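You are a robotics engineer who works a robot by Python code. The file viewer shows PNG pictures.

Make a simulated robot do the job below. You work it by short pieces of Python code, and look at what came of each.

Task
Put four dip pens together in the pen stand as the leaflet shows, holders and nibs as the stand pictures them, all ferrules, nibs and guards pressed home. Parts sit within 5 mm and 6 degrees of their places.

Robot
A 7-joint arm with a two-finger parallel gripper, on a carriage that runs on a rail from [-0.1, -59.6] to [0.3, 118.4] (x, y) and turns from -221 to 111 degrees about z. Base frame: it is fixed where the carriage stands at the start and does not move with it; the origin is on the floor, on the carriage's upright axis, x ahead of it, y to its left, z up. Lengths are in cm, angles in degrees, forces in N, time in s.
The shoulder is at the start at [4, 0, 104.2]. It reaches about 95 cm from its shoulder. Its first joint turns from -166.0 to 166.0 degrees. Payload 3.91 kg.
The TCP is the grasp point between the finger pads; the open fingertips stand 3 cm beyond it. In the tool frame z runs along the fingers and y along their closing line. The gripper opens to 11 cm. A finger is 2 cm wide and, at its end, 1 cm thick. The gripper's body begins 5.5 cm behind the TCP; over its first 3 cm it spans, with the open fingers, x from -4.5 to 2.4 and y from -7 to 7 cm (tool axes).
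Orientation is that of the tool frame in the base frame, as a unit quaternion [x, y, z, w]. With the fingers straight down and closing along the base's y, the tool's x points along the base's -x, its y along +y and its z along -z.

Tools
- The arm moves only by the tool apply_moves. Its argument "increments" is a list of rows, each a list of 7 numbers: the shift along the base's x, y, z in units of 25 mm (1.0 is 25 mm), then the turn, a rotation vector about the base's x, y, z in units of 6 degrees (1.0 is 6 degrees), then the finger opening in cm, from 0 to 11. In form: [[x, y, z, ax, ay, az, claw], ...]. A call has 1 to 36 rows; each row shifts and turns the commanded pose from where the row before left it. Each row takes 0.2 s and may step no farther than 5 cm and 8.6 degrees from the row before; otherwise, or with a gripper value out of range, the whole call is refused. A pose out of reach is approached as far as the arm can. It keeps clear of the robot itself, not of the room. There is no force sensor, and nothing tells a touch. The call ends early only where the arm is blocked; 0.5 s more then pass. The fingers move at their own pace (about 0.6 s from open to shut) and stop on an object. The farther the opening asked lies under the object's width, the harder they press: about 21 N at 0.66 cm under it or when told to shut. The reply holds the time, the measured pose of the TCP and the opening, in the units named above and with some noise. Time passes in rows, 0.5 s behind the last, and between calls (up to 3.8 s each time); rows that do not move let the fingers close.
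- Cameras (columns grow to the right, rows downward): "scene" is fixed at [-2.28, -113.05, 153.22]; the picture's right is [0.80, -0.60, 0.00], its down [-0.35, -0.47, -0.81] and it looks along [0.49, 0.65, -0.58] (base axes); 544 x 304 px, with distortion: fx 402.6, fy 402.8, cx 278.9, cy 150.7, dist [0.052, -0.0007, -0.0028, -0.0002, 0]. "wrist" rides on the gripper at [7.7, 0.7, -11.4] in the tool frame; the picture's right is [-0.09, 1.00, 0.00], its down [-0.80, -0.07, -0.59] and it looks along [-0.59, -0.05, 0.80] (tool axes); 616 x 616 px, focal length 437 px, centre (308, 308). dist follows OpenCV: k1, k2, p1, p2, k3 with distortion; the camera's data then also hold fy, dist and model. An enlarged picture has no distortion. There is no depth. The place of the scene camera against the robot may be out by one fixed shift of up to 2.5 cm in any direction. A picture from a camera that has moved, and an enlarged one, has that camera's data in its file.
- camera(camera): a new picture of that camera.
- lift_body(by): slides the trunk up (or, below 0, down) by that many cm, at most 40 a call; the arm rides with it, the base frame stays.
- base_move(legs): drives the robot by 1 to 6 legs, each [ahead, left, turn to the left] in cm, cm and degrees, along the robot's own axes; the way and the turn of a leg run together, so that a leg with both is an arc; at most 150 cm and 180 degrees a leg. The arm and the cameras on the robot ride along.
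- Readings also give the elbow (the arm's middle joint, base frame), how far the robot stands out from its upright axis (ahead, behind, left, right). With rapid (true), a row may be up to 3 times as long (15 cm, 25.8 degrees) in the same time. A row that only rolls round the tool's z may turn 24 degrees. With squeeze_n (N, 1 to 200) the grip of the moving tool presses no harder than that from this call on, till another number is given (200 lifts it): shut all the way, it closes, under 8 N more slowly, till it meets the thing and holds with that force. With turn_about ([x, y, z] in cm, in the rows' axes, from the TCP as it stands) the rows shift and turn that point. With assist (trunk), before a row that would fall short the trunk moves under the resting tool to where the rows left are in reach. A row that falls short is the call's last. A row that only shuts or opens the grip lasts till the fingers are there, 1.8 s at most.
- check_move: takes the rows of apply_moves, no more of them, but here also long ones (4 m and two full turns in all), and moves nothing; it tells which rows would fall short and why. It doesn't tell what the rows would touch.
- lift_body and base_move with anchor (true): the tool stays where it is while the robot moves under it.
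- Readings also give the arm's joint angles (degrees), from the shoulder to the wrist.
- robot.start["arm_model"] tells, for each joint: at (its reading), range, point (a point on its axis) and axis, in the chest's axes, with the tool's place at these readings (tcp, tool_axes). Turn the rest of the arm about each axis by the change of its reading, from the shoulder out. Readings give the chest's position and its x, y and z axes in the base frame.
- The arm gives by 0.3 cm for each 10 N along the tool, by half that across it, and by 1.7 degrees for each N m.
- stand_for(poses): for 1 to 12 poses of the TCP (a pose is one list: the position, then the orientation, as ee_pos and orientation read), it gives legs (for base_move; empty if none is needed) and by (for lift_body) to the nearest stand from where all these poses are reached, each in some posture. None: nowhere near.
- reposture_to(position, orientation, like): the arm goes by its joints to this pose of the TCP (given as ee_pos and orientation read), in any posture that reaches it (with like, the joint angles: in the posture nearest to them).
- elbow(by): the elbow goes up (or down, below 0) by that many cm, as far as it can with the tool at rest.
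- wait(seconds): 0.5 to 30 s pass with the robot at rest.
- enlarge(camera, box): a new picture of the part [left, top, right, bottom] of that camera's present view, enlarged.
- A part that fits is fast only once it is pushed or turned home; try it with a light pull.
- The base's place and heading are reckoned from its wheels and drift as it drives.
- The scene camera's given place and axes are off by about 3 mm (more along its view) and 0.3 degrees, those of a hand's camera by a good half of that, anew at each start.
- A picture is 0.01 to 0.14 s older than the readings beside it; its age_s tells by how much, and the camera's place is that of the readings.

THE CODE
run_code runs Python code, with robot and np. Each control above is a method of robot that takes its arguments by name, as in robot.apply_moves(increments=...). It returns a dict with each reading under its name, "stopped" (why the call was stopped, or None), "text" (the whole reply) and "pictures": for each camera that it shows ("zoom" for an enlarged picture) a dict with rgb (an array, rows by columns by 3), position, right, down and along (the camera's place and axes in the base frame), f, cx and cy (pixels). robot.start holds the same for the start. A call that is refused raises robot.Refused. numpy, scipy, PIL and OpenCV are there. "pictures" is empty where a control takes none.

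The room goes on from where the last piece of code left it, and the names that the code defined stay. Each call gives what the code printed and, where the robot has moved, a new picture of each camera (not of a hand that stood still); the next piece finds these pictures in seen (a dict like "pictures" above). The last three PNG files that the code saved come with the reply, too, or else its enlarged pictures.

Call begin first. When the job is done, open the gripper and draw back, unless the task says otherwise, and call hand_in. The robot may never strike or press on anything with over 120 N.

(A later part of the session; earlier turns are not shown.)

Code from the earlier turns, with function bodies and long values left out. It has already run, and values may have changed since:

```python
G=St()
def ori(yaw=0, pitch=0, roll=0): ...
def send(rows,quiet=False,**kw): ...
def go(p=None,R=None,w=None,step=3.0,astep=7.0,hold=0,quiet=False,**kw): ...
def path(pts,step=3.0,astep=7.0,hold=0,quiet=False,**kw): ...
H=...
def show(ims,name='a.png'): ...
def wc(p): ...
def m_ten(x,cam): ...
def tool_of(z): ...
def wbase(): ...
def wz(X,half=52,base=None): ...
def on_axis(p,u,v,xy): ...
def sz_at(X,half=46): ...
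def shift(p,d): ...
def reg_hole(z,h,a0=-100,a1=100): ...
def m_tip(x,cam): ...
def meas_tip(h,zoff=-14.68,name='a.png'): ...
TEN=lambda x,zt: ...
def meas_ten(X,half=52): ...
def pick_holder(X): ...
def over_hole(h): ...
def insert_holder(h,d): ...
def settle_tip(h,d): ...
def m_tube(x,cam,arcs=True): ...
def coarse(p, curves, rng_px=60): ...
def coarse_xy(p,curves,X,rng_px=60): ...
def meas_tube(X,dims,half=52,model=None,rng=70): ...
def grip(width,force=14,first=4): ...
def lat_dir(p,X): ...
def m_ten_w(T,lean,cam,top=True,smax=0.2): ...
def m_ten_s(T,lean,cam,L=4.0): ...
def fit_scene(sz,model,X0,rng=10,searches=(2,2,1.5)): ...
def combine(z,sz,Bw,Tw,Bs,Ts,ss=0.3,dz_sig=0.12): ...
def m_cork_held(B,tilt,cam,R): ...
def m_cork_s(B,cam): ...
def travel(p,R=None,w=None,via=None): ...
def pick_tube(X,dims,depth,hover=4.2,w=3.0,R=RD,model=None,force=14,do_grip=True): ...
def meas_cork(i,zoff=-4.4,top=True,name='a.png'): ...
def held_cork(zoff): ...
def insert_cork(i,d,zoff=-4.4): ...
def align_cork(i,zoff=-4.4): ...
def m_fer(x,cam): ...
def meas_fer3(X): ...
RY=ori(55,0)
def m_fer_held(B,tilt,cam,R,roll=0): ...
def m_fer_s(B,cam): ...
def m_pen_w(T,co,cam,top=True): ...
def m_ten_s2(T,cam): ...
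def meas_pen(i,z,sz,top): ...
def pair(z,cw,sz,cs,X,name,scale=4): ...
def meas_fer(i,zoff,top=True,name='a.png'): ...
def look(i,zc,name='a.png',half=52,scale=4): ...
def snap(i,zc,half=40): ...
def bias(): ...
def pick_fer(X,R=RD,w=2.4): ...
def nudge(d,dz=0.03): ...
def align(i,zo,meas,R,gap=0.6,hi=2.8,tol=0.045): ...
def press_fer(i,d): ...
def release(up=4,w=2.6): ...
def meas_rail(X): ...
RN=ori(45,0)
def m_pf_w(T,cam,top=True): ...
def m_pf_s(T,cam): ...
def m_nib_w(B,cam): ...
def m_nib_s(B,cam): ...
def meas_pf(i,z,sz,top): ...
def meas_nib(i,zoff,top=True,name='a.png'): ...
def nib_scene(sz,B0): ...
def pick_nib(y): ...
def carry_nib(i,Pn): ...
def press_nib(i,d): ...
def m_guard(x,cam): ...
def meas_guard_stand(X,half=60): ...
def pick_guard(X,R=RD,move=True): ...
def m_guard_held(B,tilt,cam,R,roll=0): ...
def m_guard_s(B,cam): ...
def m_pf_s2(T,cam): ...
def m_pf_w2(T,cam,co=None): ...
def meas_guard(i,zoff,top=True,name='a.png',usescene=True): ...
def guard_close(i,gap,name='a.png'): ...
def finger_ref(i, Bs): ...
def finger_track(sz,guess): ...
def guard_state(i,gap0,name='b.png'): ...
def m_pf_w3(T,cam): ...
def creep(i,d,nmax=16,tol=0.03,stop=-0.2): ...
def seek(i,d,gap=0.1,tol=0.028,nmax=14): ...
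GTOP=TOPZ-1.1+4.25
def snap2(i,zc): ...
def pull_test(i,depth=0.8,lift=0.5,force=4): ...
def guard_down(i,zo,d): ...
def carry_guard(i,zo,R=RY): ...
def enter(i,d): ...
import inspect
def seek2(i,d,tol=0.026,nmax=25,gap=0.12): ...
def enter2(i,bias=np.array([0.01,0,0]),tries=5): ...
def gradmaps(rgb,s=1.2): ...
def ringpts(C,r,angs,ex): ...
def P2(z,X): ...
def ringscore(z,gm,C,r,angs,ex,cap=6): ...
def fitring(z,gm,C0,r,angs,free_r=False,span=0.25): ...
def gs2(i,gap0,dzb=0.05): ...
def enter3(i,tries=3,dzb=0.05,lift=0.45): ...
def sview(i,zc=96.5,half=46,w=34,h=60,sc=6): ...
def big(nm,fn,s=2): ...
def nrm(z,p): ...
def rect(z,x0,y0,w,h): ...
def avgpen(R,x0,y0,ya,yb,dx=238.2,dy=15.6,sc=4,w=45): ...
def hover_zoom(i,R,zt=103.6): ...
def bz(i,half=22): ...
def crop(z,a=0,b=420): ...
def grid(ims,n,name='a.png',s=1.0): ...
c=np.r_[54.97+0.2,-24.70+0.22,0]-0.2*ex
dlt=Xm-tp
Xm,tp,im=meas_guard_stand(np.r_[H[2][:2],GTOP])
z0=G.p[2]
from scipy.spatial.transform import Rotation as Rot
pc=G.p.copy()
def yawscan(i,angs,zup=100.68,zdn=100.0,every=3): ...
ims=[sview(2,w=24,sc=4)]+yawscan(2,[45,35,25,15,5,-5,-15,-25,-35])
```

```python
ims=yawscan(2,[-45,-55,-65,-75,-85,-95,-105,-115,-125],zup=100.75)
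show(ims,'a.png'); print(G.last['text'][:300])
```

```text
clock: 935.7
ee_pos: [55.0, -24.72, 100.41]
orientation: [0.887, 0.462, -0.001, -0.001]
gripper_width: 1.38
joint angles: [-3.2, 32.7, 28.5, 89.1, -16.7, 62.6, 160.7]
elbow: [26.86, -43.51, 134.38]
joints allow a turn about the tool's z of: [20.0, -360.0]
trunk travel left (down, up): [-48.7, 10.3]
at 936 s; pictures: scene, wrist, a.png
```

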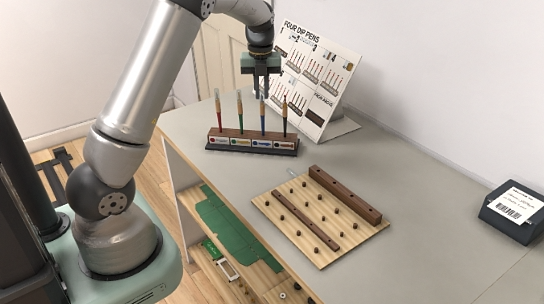

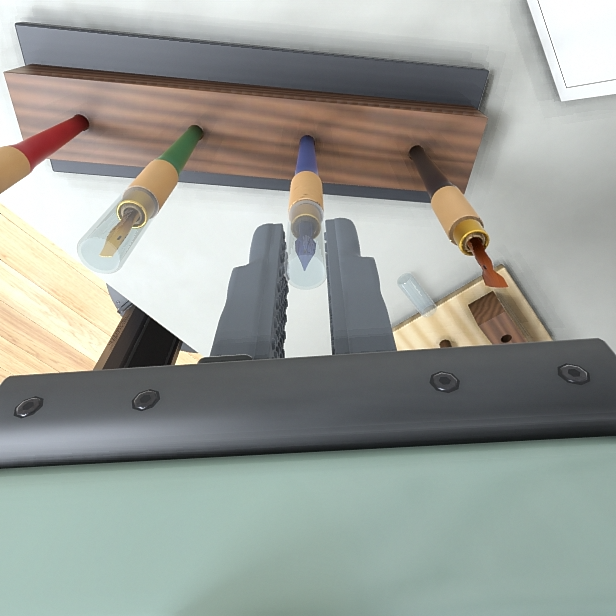

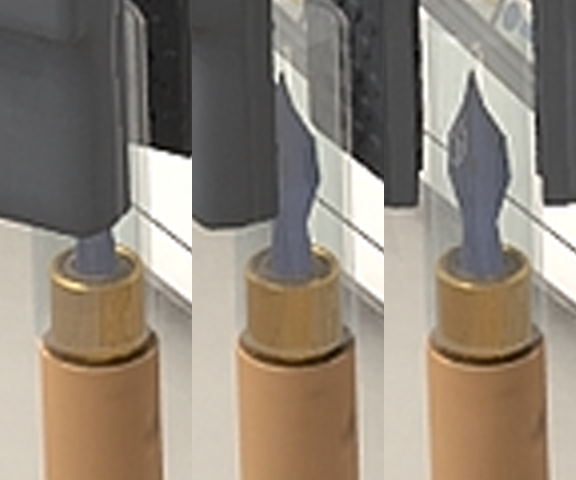

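```python
go([pc[0],pc[1],100.42],step=0.2,hold=2,quiet=True)
go(w=3.0,hold=3,quiet=True)
go([pc[0],pc[1],103.5],step=1.5,hold=0,quiet=True)
go(R=ori(-35),quiet=True); go(R=RY,hold=3,quiet=True)
Xm,tp,im=meas_guard_stand(np.r_[H[2][:2],GTOP]); dlt=Xm-tp; print(dlt)
go([pc[0],pc[1],100.40],step=0.8,hold=4,quiet=True)
Xm,tp,im=meas_guard_stand(np.r_[H[2][:2],GTOP]); print(Xm-tp)
grip(1.5,21,first=4)
ims=yawscan(2,list(range(55,-126,-10)),zup=100.75,zdn=99.98)
show(ims,'a.png'); print(G.last['text'][:300])
```

```text
fit [ 54.919 -24.532] med|r| 0.37 n 90/92
[ 0.001 -0.004 -4.189]
fit [ 55.04  -24.541] med|r| 0.30 n 87/92
[ 0.002 -0.111 -1.102]
 t 949.9 pos [ 55.04 -24.54 100.41] err [-0.113 -0.072  0.01 ] rot err [-0.1  -0.05 -0.23] w 1.38 J [17.4, 47.5, 65.9, 89.3, -44.8, 73.0, 0.6] chest z 104.21 
clock: 1005.3
ee_pos: [54.95, -24.72, 100.92]
orientation: [0.886, 0.463, 0.0, 0.002]
gripper_width: 1.38
joint angles: [-4.2, 32.1, 27.2, 88.8, -16.0, 63.0, 160.1]
elbow: [27.0, -43.09, 134.61]
joints allow a turn about the tool's z of: [20.0, -360.0]
trunk travel left (down, up): [-48.7, 10.3]
rob
at 1005 s; pictures: scene, wrist, a.png
```

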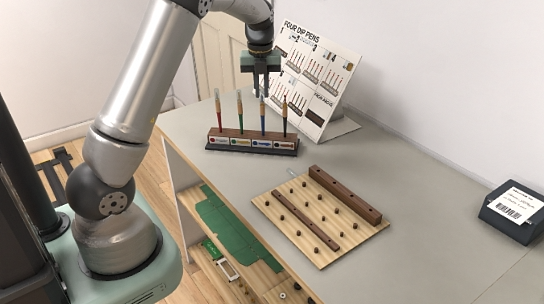

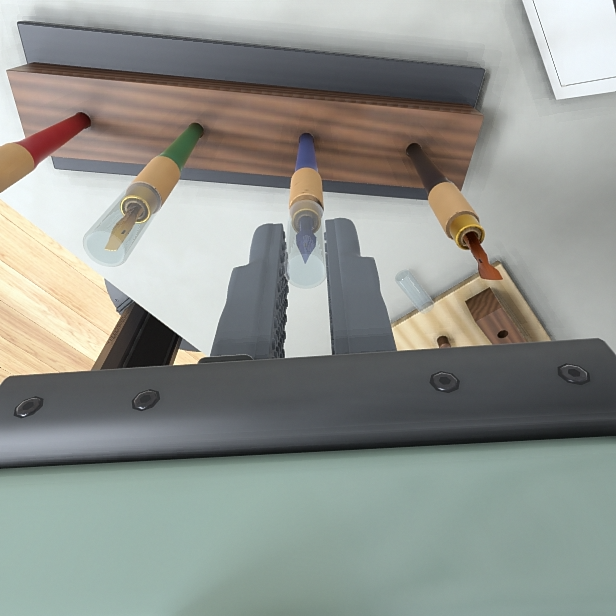

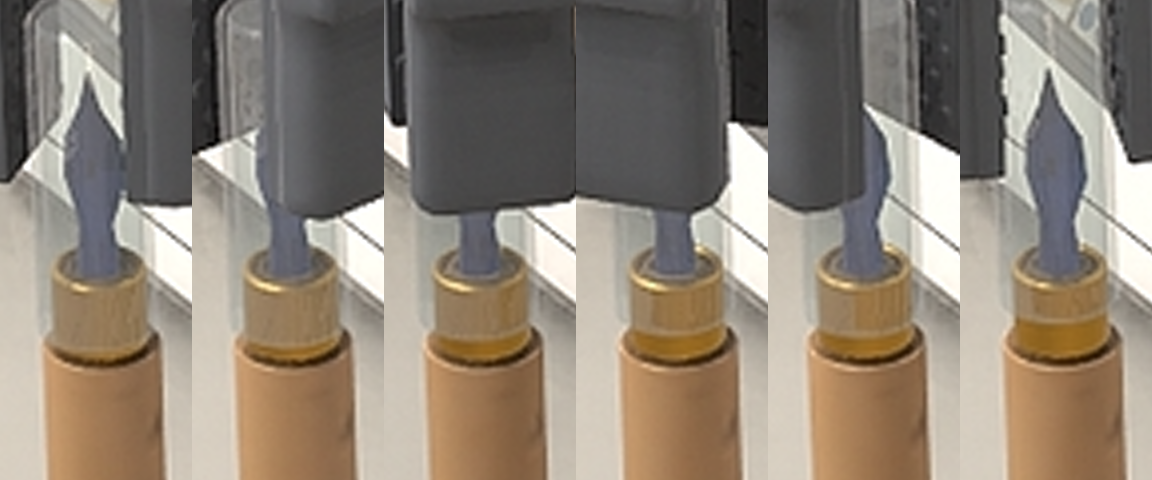

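```python
go(hold=5)
print(G.last['text'])
print(G.p)
show([sview(2,w=24,sc=4)],'a.png')
```

```text
t 1006.6 pos [ 54.95 -24.72 100.9 ] err [-0.203 -0.252  0.15 ] rot err [-0.2  -0.11  0.18] w 1.38 J [-4.2, 32.2, 27.2, 88.8, -16.0, 63.0, 160.1] chest z 104.28 
clock: 1006.6
ee_pos: [54.95, -24.72, 100.9]
orientation: [0.886, 0.463, 0.0, 0.002]
gripper_width: 1.38
joint angles: [-4.2, 32.2, 27.2, 88.8, -16.0, 63.0, 160.1]
elbow: [27.0, -43.09, 134.61]
joints allow a turn about the tool's z of: [20.0, -360.0]
trunk travel left (down, up): [-48.7, 10.3]
robot x, y, heading: [-0.1, -46.46, -0.0]
stands out: [62.5, 20.9, 186.0, 34.0]
chest position: [0.01, -46.64, 104.28]
chest axes: [[1.0, 0.0, 0.0], [0.0, 1.0, 0.0], [0.0, 0.0, 1.0]]
[ 55.153 -24.468 100.75 ]
at 1007 s; pictures: scene, wrist, a.png
```

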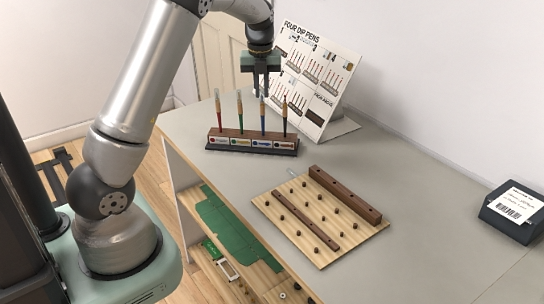

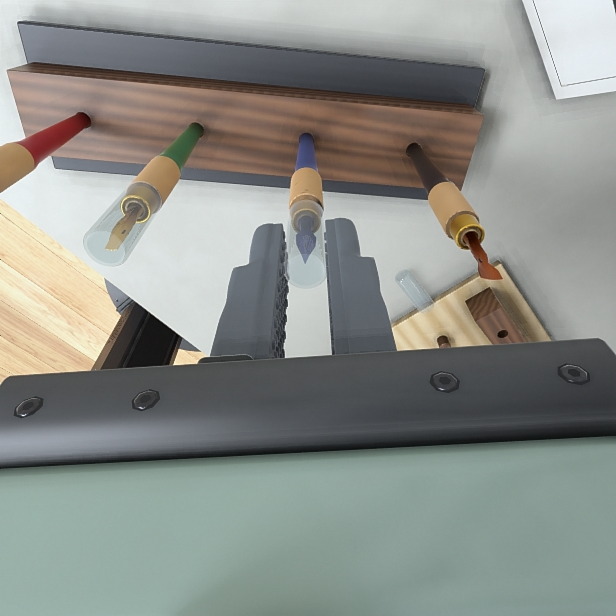

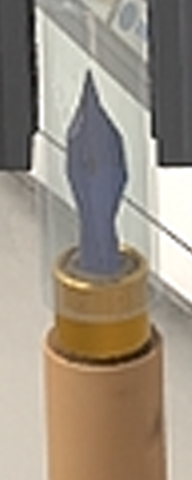

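```python
go([pc[0],pc[1],100.6],R=ori(-40),astep=6,quiet=True)
go([pc[0],pc[1],100.6],R=RN,astep=6,hold=5)
axn=RN.apply([1,0,0])
def tilt_pose(deg,zc,shift=0.0):
    Rt=Rot.from_rotvec(np.radians(deg)*axn)
    P=np.array([pc[0],pc[1],zc-4.8])
    return P+Rt.apply([0,0,4.8])+shift*RN.apply([0,1,0]),Rt*RN
ims=[sview(2,w=30,sc=5)]
for a in [3,5,6.5]:
    p,R=tilt_pose(a,100.6); go(p,R=R,astep=1.0,step=0.1,hold=4)
    ims.append(sview(2,w=30,sc=5))
show(ims,'a.png')
```

```text
t 1014.0 pos [ 54.9  -24.77 100.89] err [-0.253 -0.302  0.29 ] rot err [ 0.15 -0.06 -0.08] w 1.38 J [17.3, 46.3, 65.1, 88.9, -43.2, 72.9, 9.2] chest z 104.15 
 t 1015.5 pos [ 54.87 -24.46 100.79] err [-0.105 -0.169  0.197] rot err [ 0.13  0.05 -0.08] w 1.38 J [16.1, 45.0, 64.0, 90.1, -45.0, 72.3, 10.9] chest z 104.15 
 t 1016.8 pos [ 54.69 -24.35 100.85] err [-0.167 -0.177  0.268] rot err [ 0.22  0.17 -0.29] w 1.38 J [15.2, 44.2, 63.3, 90.8, -46.1, 72.0, 12.1] chest z 104.15 
 t 1018.1 pos [ 54.66 -24.3  100.83] err [-0.108 -0.216  0.261] rot err [-0.2  -0.   -0.15] w 1.38 J [14.3, 43.6, 62.4, 91.2, -47.2, 72.0, 13.1] chest z 104.15
at 1018 s; pictures: scene, wrist, a.png
```

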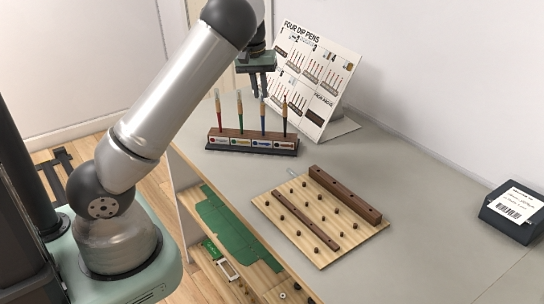

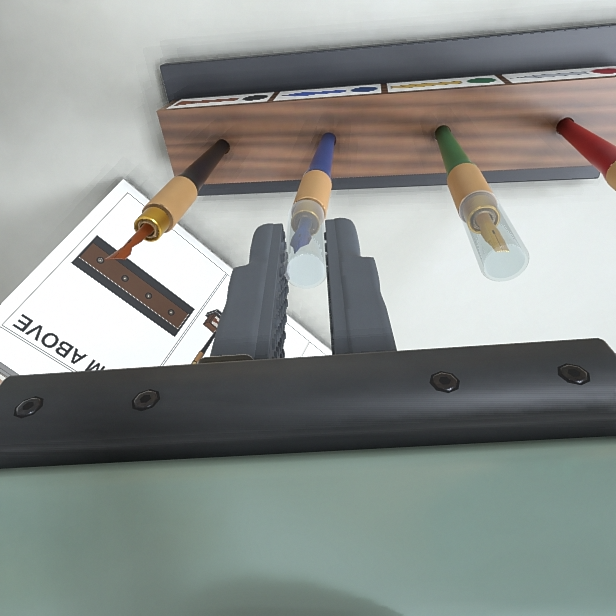

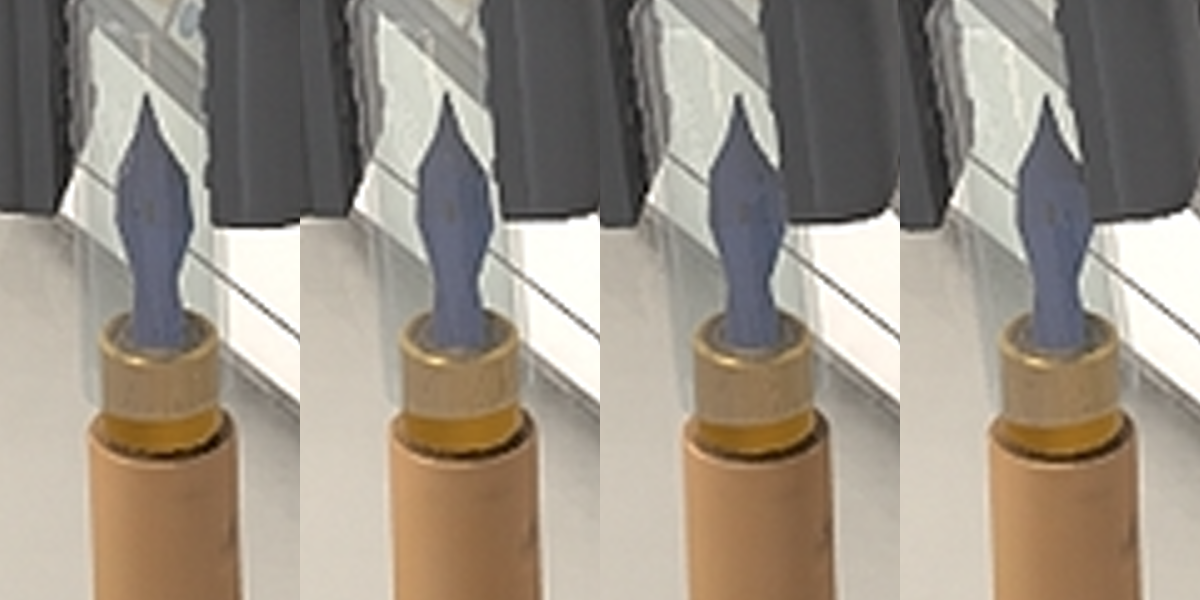

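```python
def rock_test(a,zs=(100.3,100.1,99.8),zup=100.55,pre=None):
    ims=[]
    if pre is not None:
        p,R=tilt_pose(a,pre); go(p,R=R,astep=1.5,step=0.15,hold=3,quiet=True)
    for zc in zs:
        p,R=tilt_pose(a,zc); go(p,R=R,step=0.07,hold=3)
        ims.append(sview(2,w=30,sc=5))
    p,R=tilt_pose(0,zs[-1]); go(p,R=R,astep=1.0,step=0.1,hold=3)
    ims.append(sview(2,w=30,sc=5))
    p,R=tilt_pose(0,zup); go(p,R=R,step=0.15,hold=4)
    ims.append(sview(2,w=30,sc=5))
    return ims
show(rock_test(6.5),'a.png')
```

```text
t 1019.8 pos [ 54.66 -24.3  100.57] err [-0.108 -0.216  0.301] rot err [-0.13  0.15 -0.15] w 1.38 J [14.2, 43.7, 62.3, 91.4, -47.3, 71.7, 13.2] chest z 104.15 
 t 1021.1 pos [ 54.51 -24.25 100.35] err [-0.258 -0.166  0.281] rot err [-0.13  0.15 -0.15] w 1.38 J [14.1, 43.9, 62.1, 91.4, -47.4, 71.5, 13.3] chest z 104.15 
 t 1022.8 pos [ 54.53 -24.23 100.31] err [-0.238 -0.146  0.541] rot err [ 0.02  0.09 -0.14] w 1.38 J [14.0, 43.9, 62.0, 91.4, -47.4, 71.5, 13.3] chest z 104.16 
 t 1024.9 pos [ 54.94 -24.58 100.27] err [-0.213 -0.112  0.47 ] rot err [ 0.15 -0.06 -0.08] w 1.38 J [16.8, 46.4, 64.1, 89.2, -43.2, 72.1, 9.1] chest z 104.16 
 t 1026.8 pos [ 55.02 -24.71 100.8 ] err [-0.133 -0.242  0.25 ] rot err [0.11 0.04 0.03] w 1.38 J [16.9, 46.1, 64.3, 88.9, -42.7, 72.6, 8.7] chest z 104.15
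at 1027 s; pictures: scene, wrist, a.png
```

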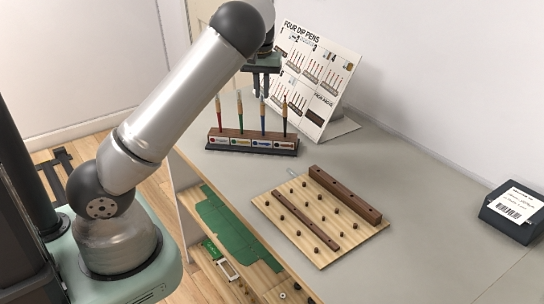

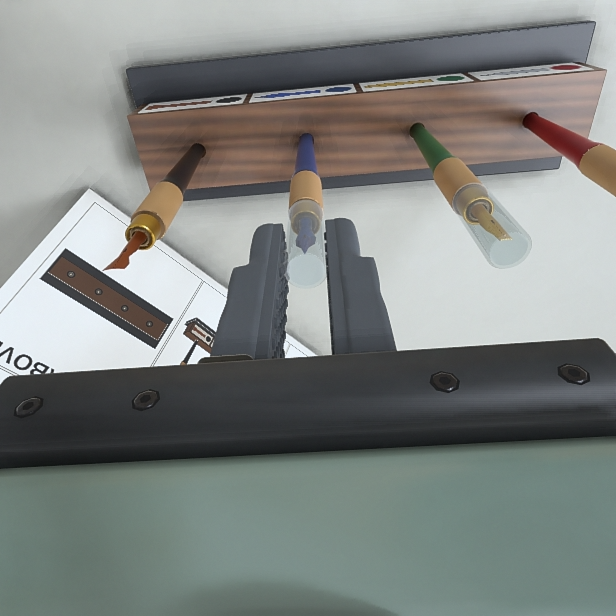

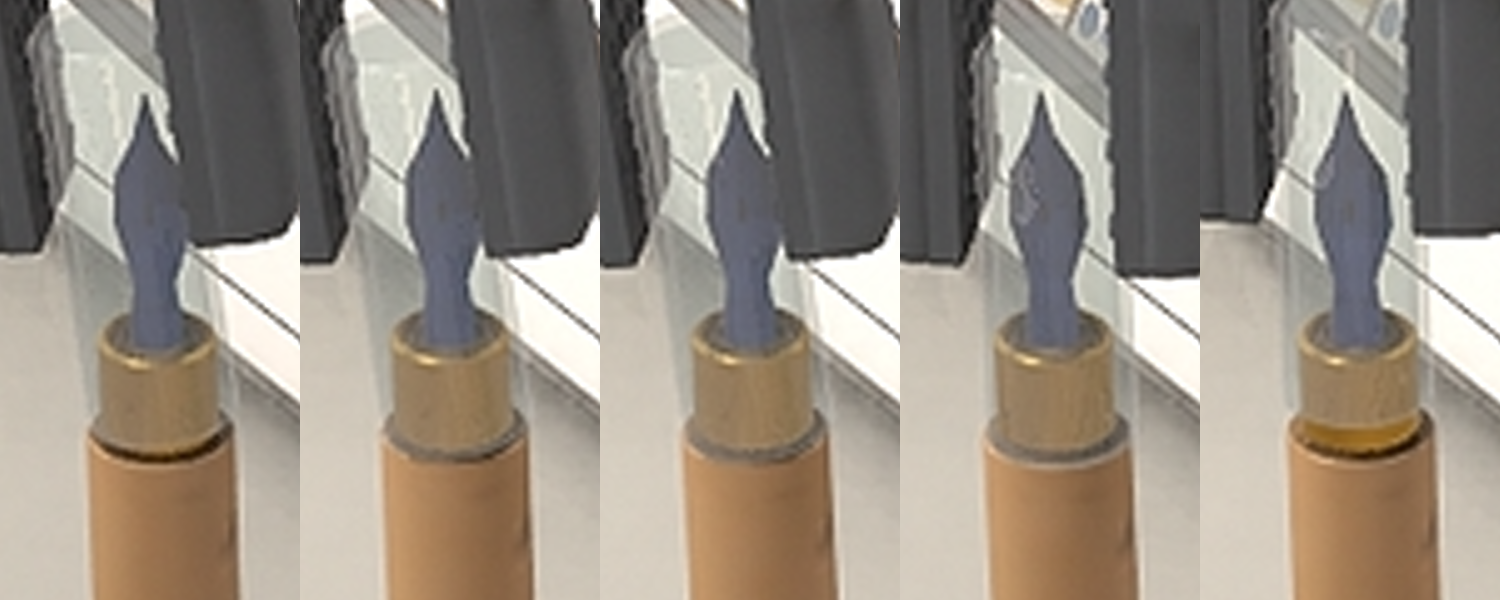

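```python
show(rock_test(9.0,zs=(100.35,100.2,100.05,99.8),pre=100.55),'a.png')
```

```text
t 1030.0 pos [ 54.34 -24.22 100.58] err [-0.282 -0.283  0.289] rot err [ 0.1  -0.09 -0.04] w 1.38 J [13.5, 43.0, 62.1, 92.6, -49.3, 71.4, 15.2] chest z 104.35 
 t 1031.3 pos [ 54.53 -24.07 100.64] err [-0.092 -0.133  0.499] rot err [ 0.1  -0.09 -0.04] w 1.38 J [13.4, 43.1, 62.0, 92.5, -49.4, 71.3, 15.2] chest z 104.35 
 t 1032.6 pos [ 54.42 -24.14 100.41] err [-0.202 -0.203  0.419] rot err [ 0.1  -0.09 -0.04] w 1.38 J [13.4, 43.2, 61.9, 92.6, -49.4, 71.2, 15.3] chest z 104.35 
 t 1034.1 pos [ 54.19 -24.03 100.22] err [-0.432 -0.093  0.479] rot err [ 0.2  -0.04 -0.04] w 1.38 J [13.3, 43.2, 61.8, 92.8, -49.5, 71.0, 15.4] chest z 104.35 
 t 1036.6 pos [ 54.96 -24.75 100.36] err [-0.193 -0.282  0.56 ] rot err [ 0.09 -0.21  0.03] w 1.37 J [17.1, 46.6, 64.6, 89.4, -43.7, 72.0, 9.3] chest z 104.35 
 t 1038.5 pos [ 54.99 -24.71 100.89] err [-0.163 -0.242  0.34 ] rot err [0.06 0.15 0.03] w 1.37 J [17.2, 46.4, 64.8, 89.0, -43.1, 72.7, 8.9] chest z 104.35
at 1039 s; pictures: scene, wrist, a.png
```

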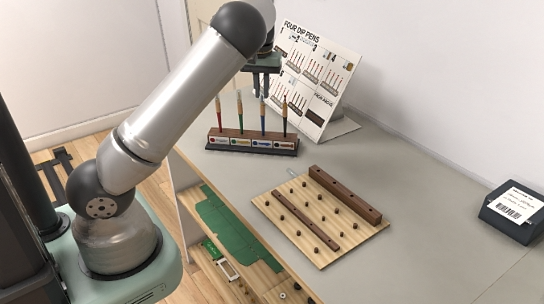

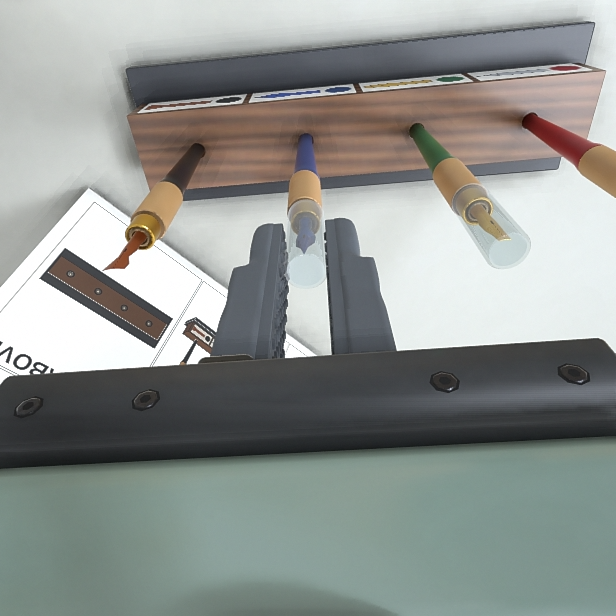

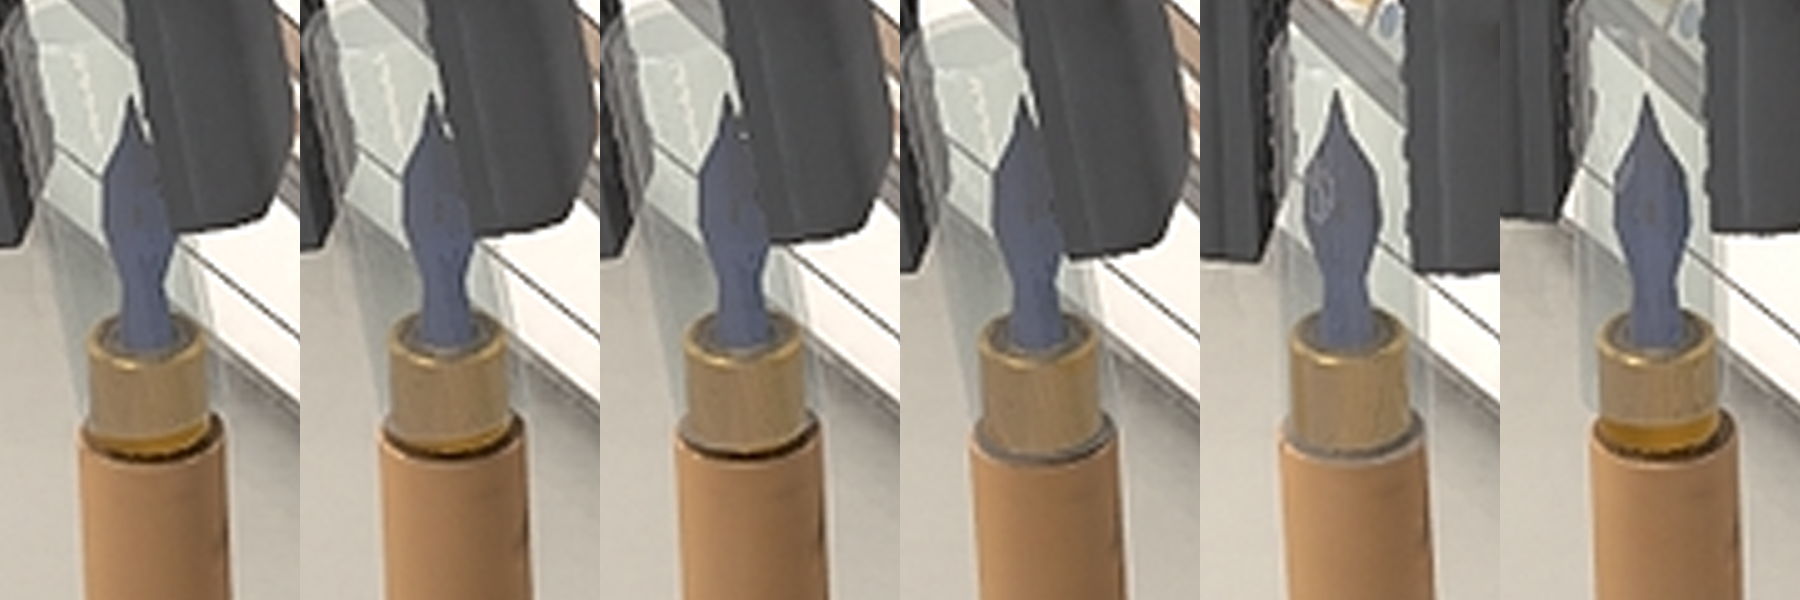

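```python
def hard(zdn,zup=100.55):
    ims=[]
    go([pc[0],pc[1],99.7],step=0.15,hold=1,quiet=True)
    go([pc[0],pc[1],zdn],step=0.12,hold=5)
    print('stopped',G.last['stopped'])
    ims.append(sview(2,w=30,sc=5))
    if G.last['stopped']: return ims
    go([pc[0],pc[1],99.9],step=0.2,hold=3)
    ims.append(sview(2,w=30,sc=5))
    go([pc[0],pc[1],zup],step=0.12,hold=4)
    ims.append(sview(2,w=30,sc=5))
    return ims
show(hard(98.45),'a.png')
```

```text
t 1043.3 pos [ 54.88 -24.58  99.88] err [-0.273 -0.112  1.43 ] rot err [ 0.34 -0.23  0.03] w 1.37 J [16.8, 46.7, 64.0, 89.7, -43.6, 71.2, 9.4] chest z 104.44 
stopped None
 t 1045.6 pos [ 54.94 -24.69 100.18] err [-0.213 -0.222  0.28 ] rot err [0.17 0.19 0.18] w 1.37 J [16.8, 46.3, 64.0, 89.4, -42.9, 71.8, 8.9] chest z 104.28 
 t 1047.7 pos [ 54.97 -24.6  100.83] err [-0.183 -0.132  0.28 ] rot err [0.17 0.19 0.18] w 1.37 J [16.8, 46.0, 64.1, 88.9, -42.6, 72.5, 8.6] chest z 104.28
at 1048 s; pictures: scene, wrist, a.png
```

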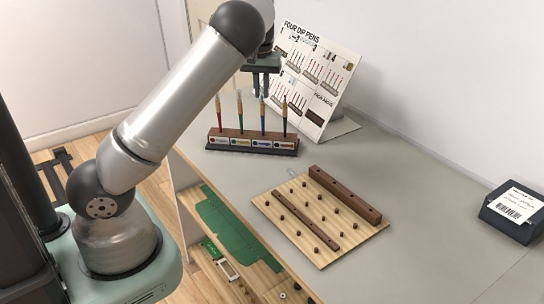

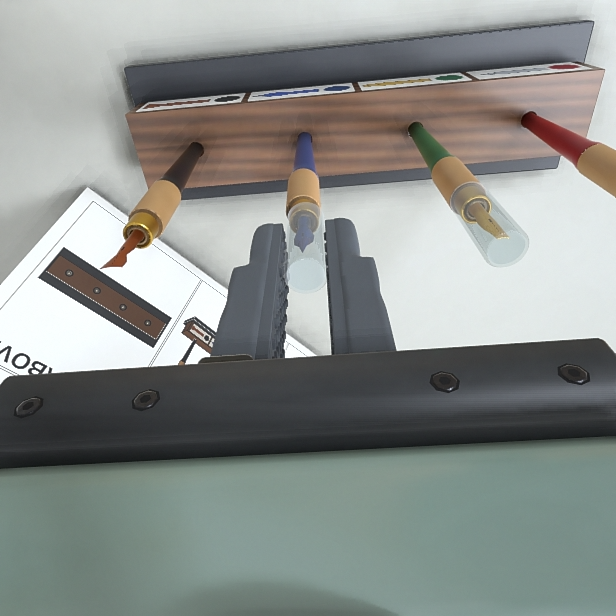

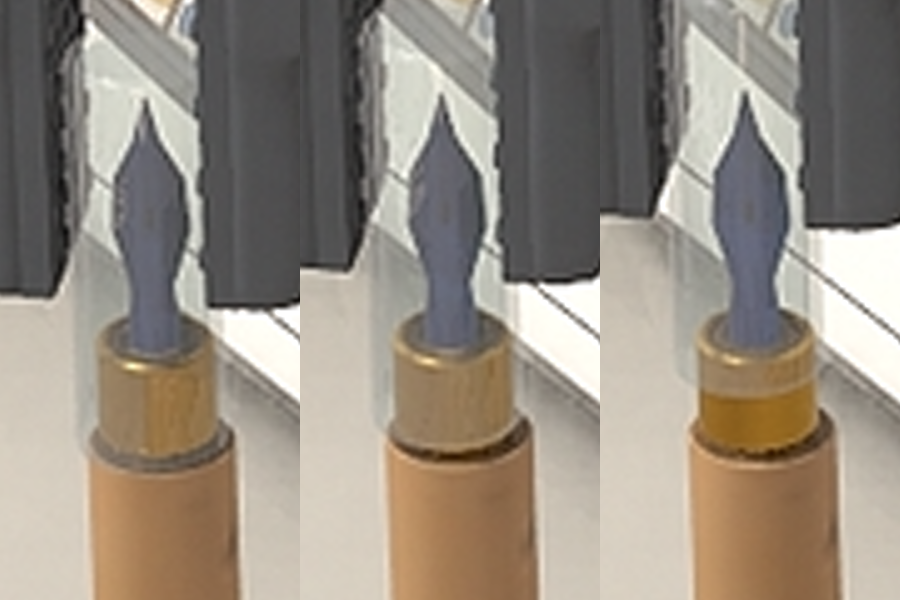

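```python
go([pc[0],pc[1],99.95],step=0.15,hold=3,quiet=True)
go(w=3.0,hold=4,quiet=True)
go([pc[0],pc[1],103.0],step=1.0,hold=4)
Xm,tp,im=meas_guard_stand(np.r_[H[2][:2],GTOP]); dlt=Xm-tp; print(dlt)
go(G.p+[dlt[0],dlt[1],0],w=0,hold=5,squeeze_n=21)
show([sview(2,w=30,sc=5),im],'a.png')
```

```text
t 1052.3 pos [ 54.83 -24.66 103.31] err [-0.323 -0.192  0.31 ] rot err [0.17 0.19 0.18] w 2.95 J [17.2, 44.7, 65.6, 87.0, -41.3, 75.3, 7.7] chest z 104.23 
fit [ 54.973 -24.743] med|r| 0.27 n 92/92
[-0.084 -0.157 -4.001]
 t 1053.6 pos [ 54.89 -24.83 103.21] err [-0.178 -0.205  0.21 ] rot err [0.17 0.19 0.18] w 0.0 J [17.5, 44.6, 65.7, 87.3, -41.2, 75.2, 7.6] chest z 104.23
at 1054 s; pictures: scene, wrist, a.png
```

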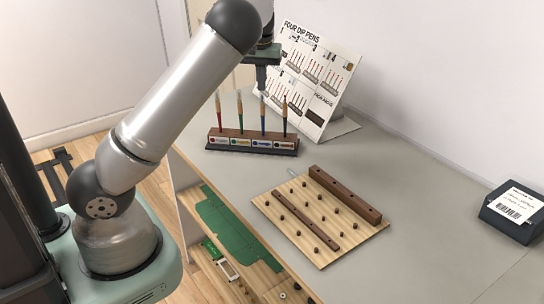

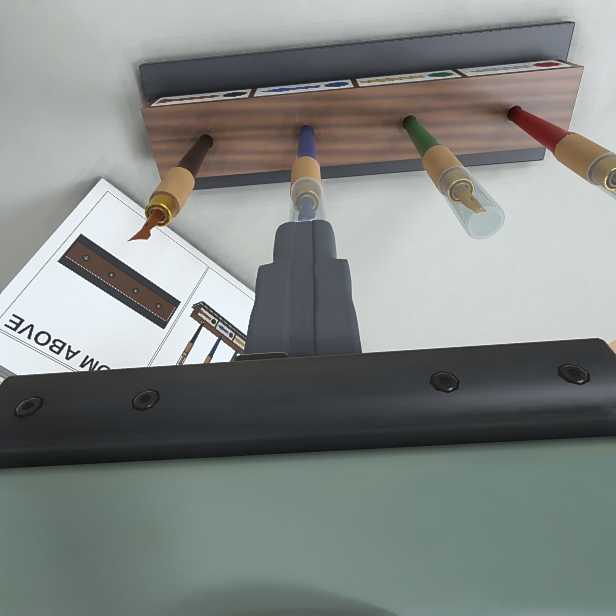

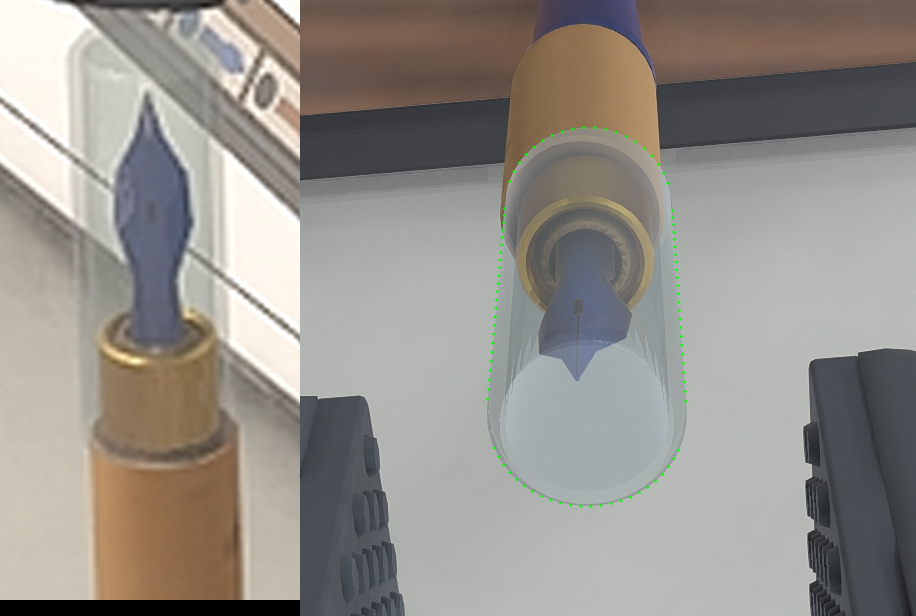

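```python
cp=G.p.copy()
go([cp[0],cp[1],102.3],step=0.3,hold=3,quiet=True)
ims=[sview(2,w=30,sc=5)]
for zc in [101.4,100.75]:
    go([cp[0],cp[1],zc],step=0.12,hold=4); ims.append(sview(2,w=30,sc=5))
    if G.last['stopped']: print(G.last['stopped']); break
show(ims,'a.png')
```

```text
t 1057.4 pos [ 55.04 -24.69 102.36] err [-0.028 -0.065  0.96 ] rot err [ 0.24 -0.27  0.03] w 0.0 J [17.3, 45.0, 65.0, 88.1, -41.7, 73.8, 8.0] chest z 104.22 
 t 1059.5 pos [ 55.03 -24.66 102.31] err [-0.038 -0.035  1.56 ] rot err [ 0.43 -0.44  0.13] w 0.0 J [17.6, 45.5, 65.8, 88.2, -42.5, 73.7, 8.5] chest z 104.32
at 1060 s; pictures: scene, wrist, a.png
```

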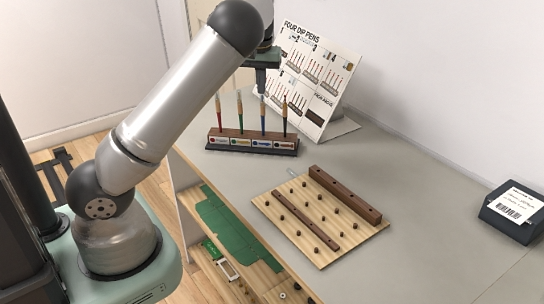

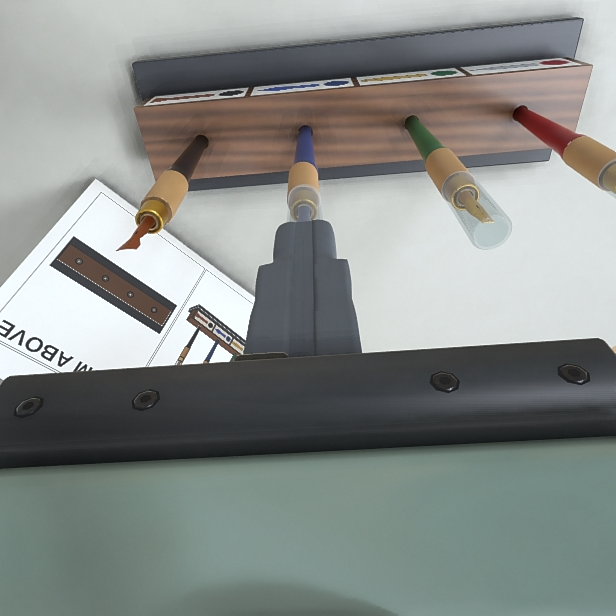

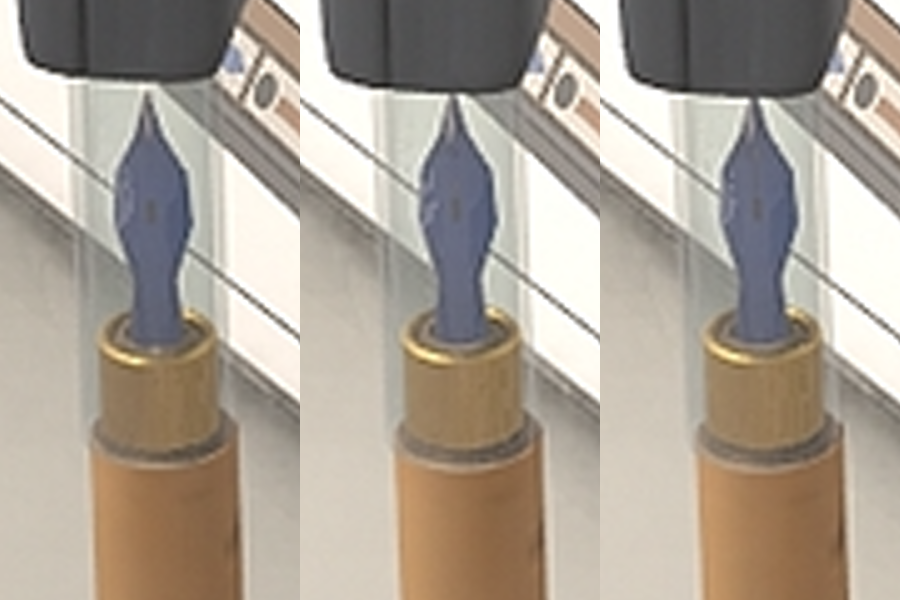

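```python
ims=[]
for zc in [100.4,100.1]:
    go([cp[0],cp[1],zc],step=0.1,hold=4); ims.append(sview(2,w=30,sc=5))
    if G.last['stopped']: print(G.last['stopped']); break
go([cp[0],cp[1],102.6],step=0.2,hold=4); ims.append(sview(2,w=30,sc=5))
show(ims,'a.png'); show([bz(2)],'b.png')
```

```text
t 1061.2 pos [ 54.94 -24.76 102.41] err [-0.128 -0.135  2.01 ] rot err [ 0.52 -0.65  0.28] w 0.0 J [17.6, 45.4, 65.7, 88.3, -42.5, 73.5, 8.5] chest z 104.32 
 t 1062.7 pos [ 54.98 -24.77 102.4 ] err [-0.088 -0.145  2.3  ] rot err [ 0.58 -0.5   0.18] w 0.0 J [17.6, 45.5, 65.7, 88.3, -42.6, 73.4, 8.5] chest z 104.33 
 t 1066.2 pos [ 54.9  -24.91 102.99] err [-0.168 -0.285  0.39 ] rot err [0.21 0.09 0.18] w 0.0 J [17.6, 44.8, 65.6, 87.7, -41.5, 74.7, 7.8] chest z 104.31
at 1066 s; pictures: scene, wrist, a.png, b.png
```

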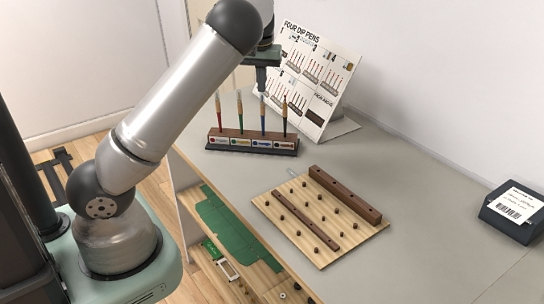

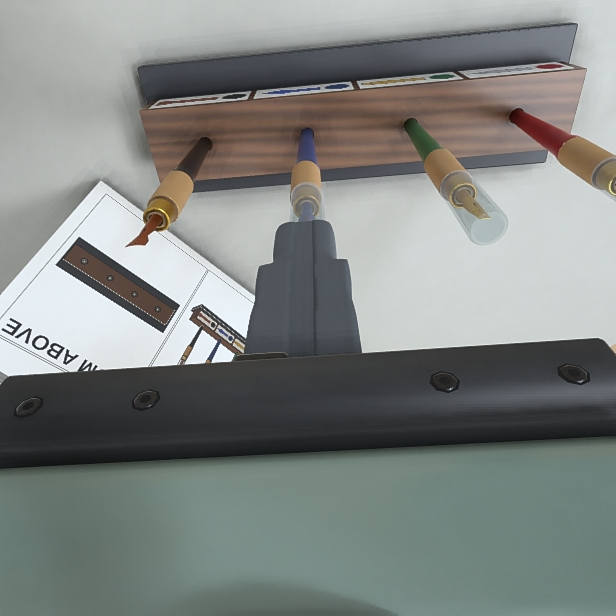

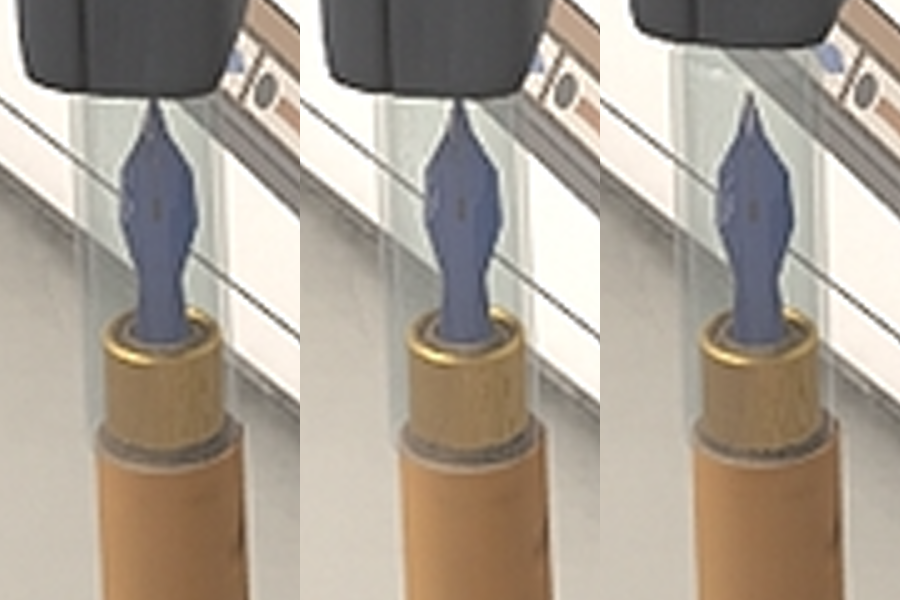

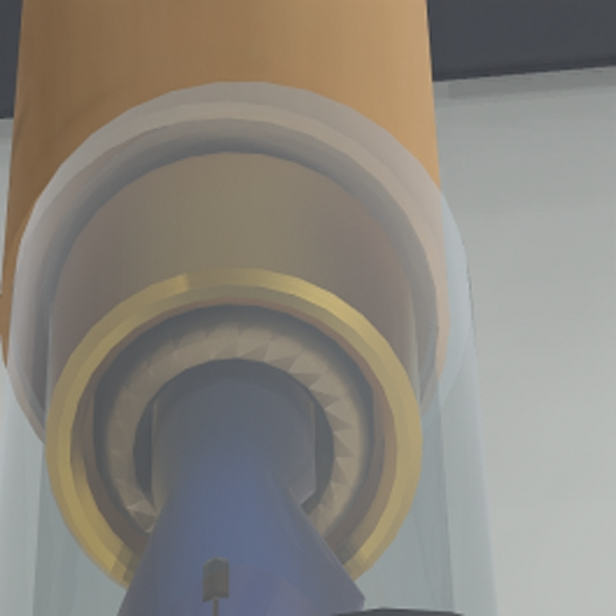

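```python
def light_pull(i,lift=0.45,force=3,depth=1.0):
    go([G.p[0],G.p[1],103.0],w=3.0,step=0.5,hold=4,quiet=True)
    Xm,tp,im=meas_guard_stand(np.r_[H[i][:2],GTOP]); dlt=Xm-tp
    off=tp[2]-G.p[2]
    go([G.p[0]+dlt[0],G.p[1]+dlt[1],GTOP+3.0-depth-off],step=0.7,hold=4,quiet=True)
    go(w=2.0,hold=2,quiet=True); go(w=0,hold=6,squeeze_n=force)
    ims=[sview(i,w=30,sc=5)]
    go(G.p+[0,0,lift],step=0.1,hold=4); ims.append(sview(i,w=30,sc=5))
    go(G.p+[0,0,-lift],step=0.1,hold=4); ims.append(sview(i,w=30,sc=5))
    return ims
show(light_pull(2),'a.png')
```

```text
fit [ 55.055 -24.637] med|r| 0.77 n 92/92
 t 1072.0 pos [ 54.91 -24.65 101.14] err [-0.246 -0.195  0.235] rot err [0.21 0.09 0.18] w 1.44 J [17.3, 46.3, 65.3, 88.7, -43.1, 73.3, 8.9] chest z 104.29 
 t 1073.9 pos [ 54.92 -24.79 101.62] err [-0.236 -0.335  0.265] rot err [ 0.26 -0.02  0.18] w 1.44 J [17.4, 46.0, 65.4, 88.4, -42.8, 73.7, 8.7] chest z 104.29 
 t 1075.8 pos [ 54.83 -24.8  101.06] err [-0.326 -0.345  0.155] rot err [ 0.26 -0.02  0.18] w 1.44 J [17.3, 46.1, 65.2, 88.8, -42.9, 73.2, 8.9] chest z 104.29
at 1076 s; pictures: scene, wrist, a.png
```

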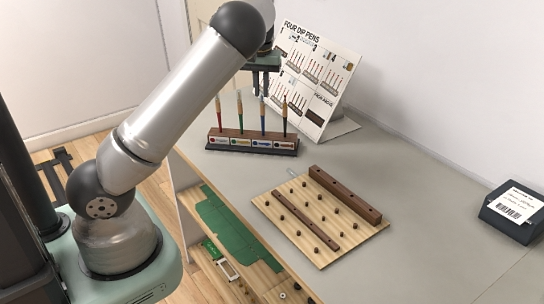

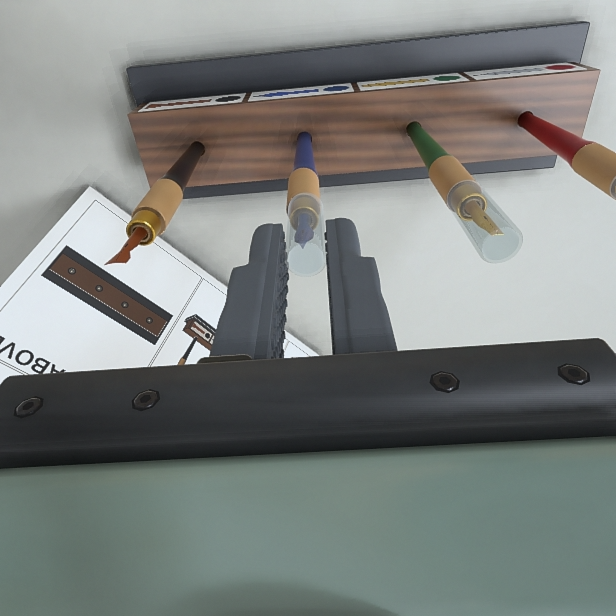

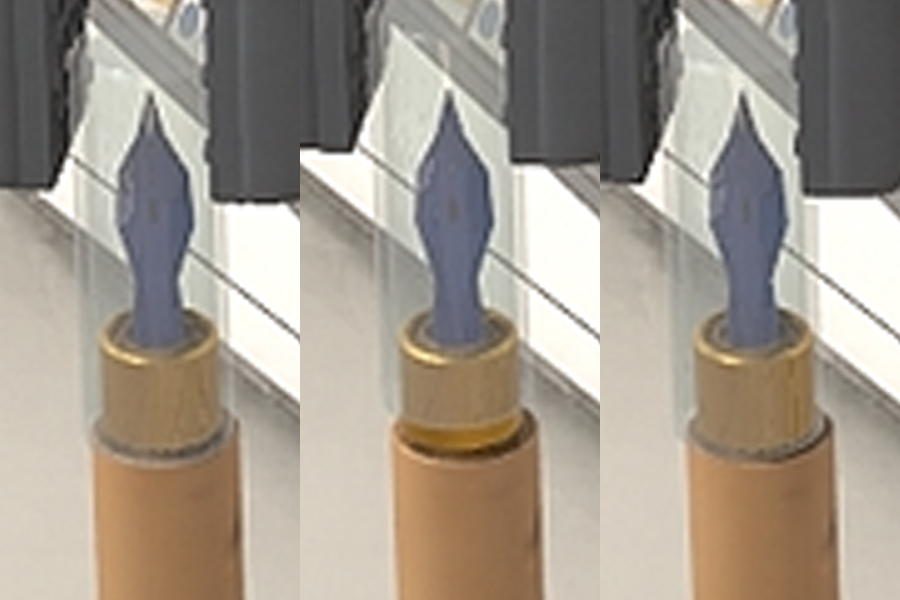

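```python
go(w=3.0,hold=4,quiet=True)
Xm,tp,im=meas_guard_stand(np.r_[H[2][:2],GTOP]); dlt=Xm-tp; print(dlt)
go([G.p[0]+dlt[0],G.p[1]+dlt[1],96.3],step=0.8,hold=4)
ims=[sview(2,zc=95.5,w=30,sc=5)]
grip(1.5,21,first=4)
go(G.p+[0,0,-0.7],step=0.08,hold=3)
robot.wait(seconds=10)
ims.append(sview(2,zc=95.5,w=30,sc=5))
go(G.p+[0,0,0.65],step=0.1,hold=3)
go(w=3.0,hold=4,quiet=True)
go([G.p[0],G.p[1],103.0],step=1.0,hold=3)
ims.append(sview(2,zc=95.5,w=30,sc=5))
show(ims,'a.png'); show([bz(2,half=26)],'b.png')
```

```text
fit [ 54.879 -24.67 ] med|r| 0.24 n 90/92
[-0.012 -0.039 -1.97 ]
 t 1079.7 pos [ 55.01 -24.82  96.66] err [-0.134 -0.326  0.36 ] rot err [ 0.26 -0.02  0.18] w 3.03 J [16.2, 48.6, 61.8, 91.7, -45.3, 68.0, 10.5] chest z 104.29 
 t 1083.0 pos [ 55.01 -24.83  96.67] err [-0.134 -0.336  0.37 ] rot err [ 0.26 -0.02  0.18] w 1.39 J [16.2, 48.6, 61.8, 91.7, -45.3, 68.0, 10.5] chest z 104.29 
 t 1085.5 pos [ 54.8  -24.59  96.47] err [-0.344 -0.096  0.87 ] rot err [ 0.15 -0.06  0.03] w 1.39 J [15.9, 48.6, 61.6, 91.7, -45.5, 67.8, 10.6] chest z 104.21 
 t 1097.6 pos [ 54.95 -24.75  96.51] err [-0.194 -0.256  0.26 ] rot err [0.21 0.09 0.18] w 1.39 J [16.5, 49.1, 62.6, 91.8, -46.0, 68.3, 11.0] chest z 104.31 
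 t 1101.5 pos [ 54.84 -24.82 103.17] err [-0.304 -0.326  0.17 ] rot err [0.21 0.09 0.18] w 3.01 J [17.6, 45.1, 66.2, 87.3, -41.8, 75.3, 8.0] chest z 104.32
at 1102 s; pictures: scene, wrist, a.png, b.png
```

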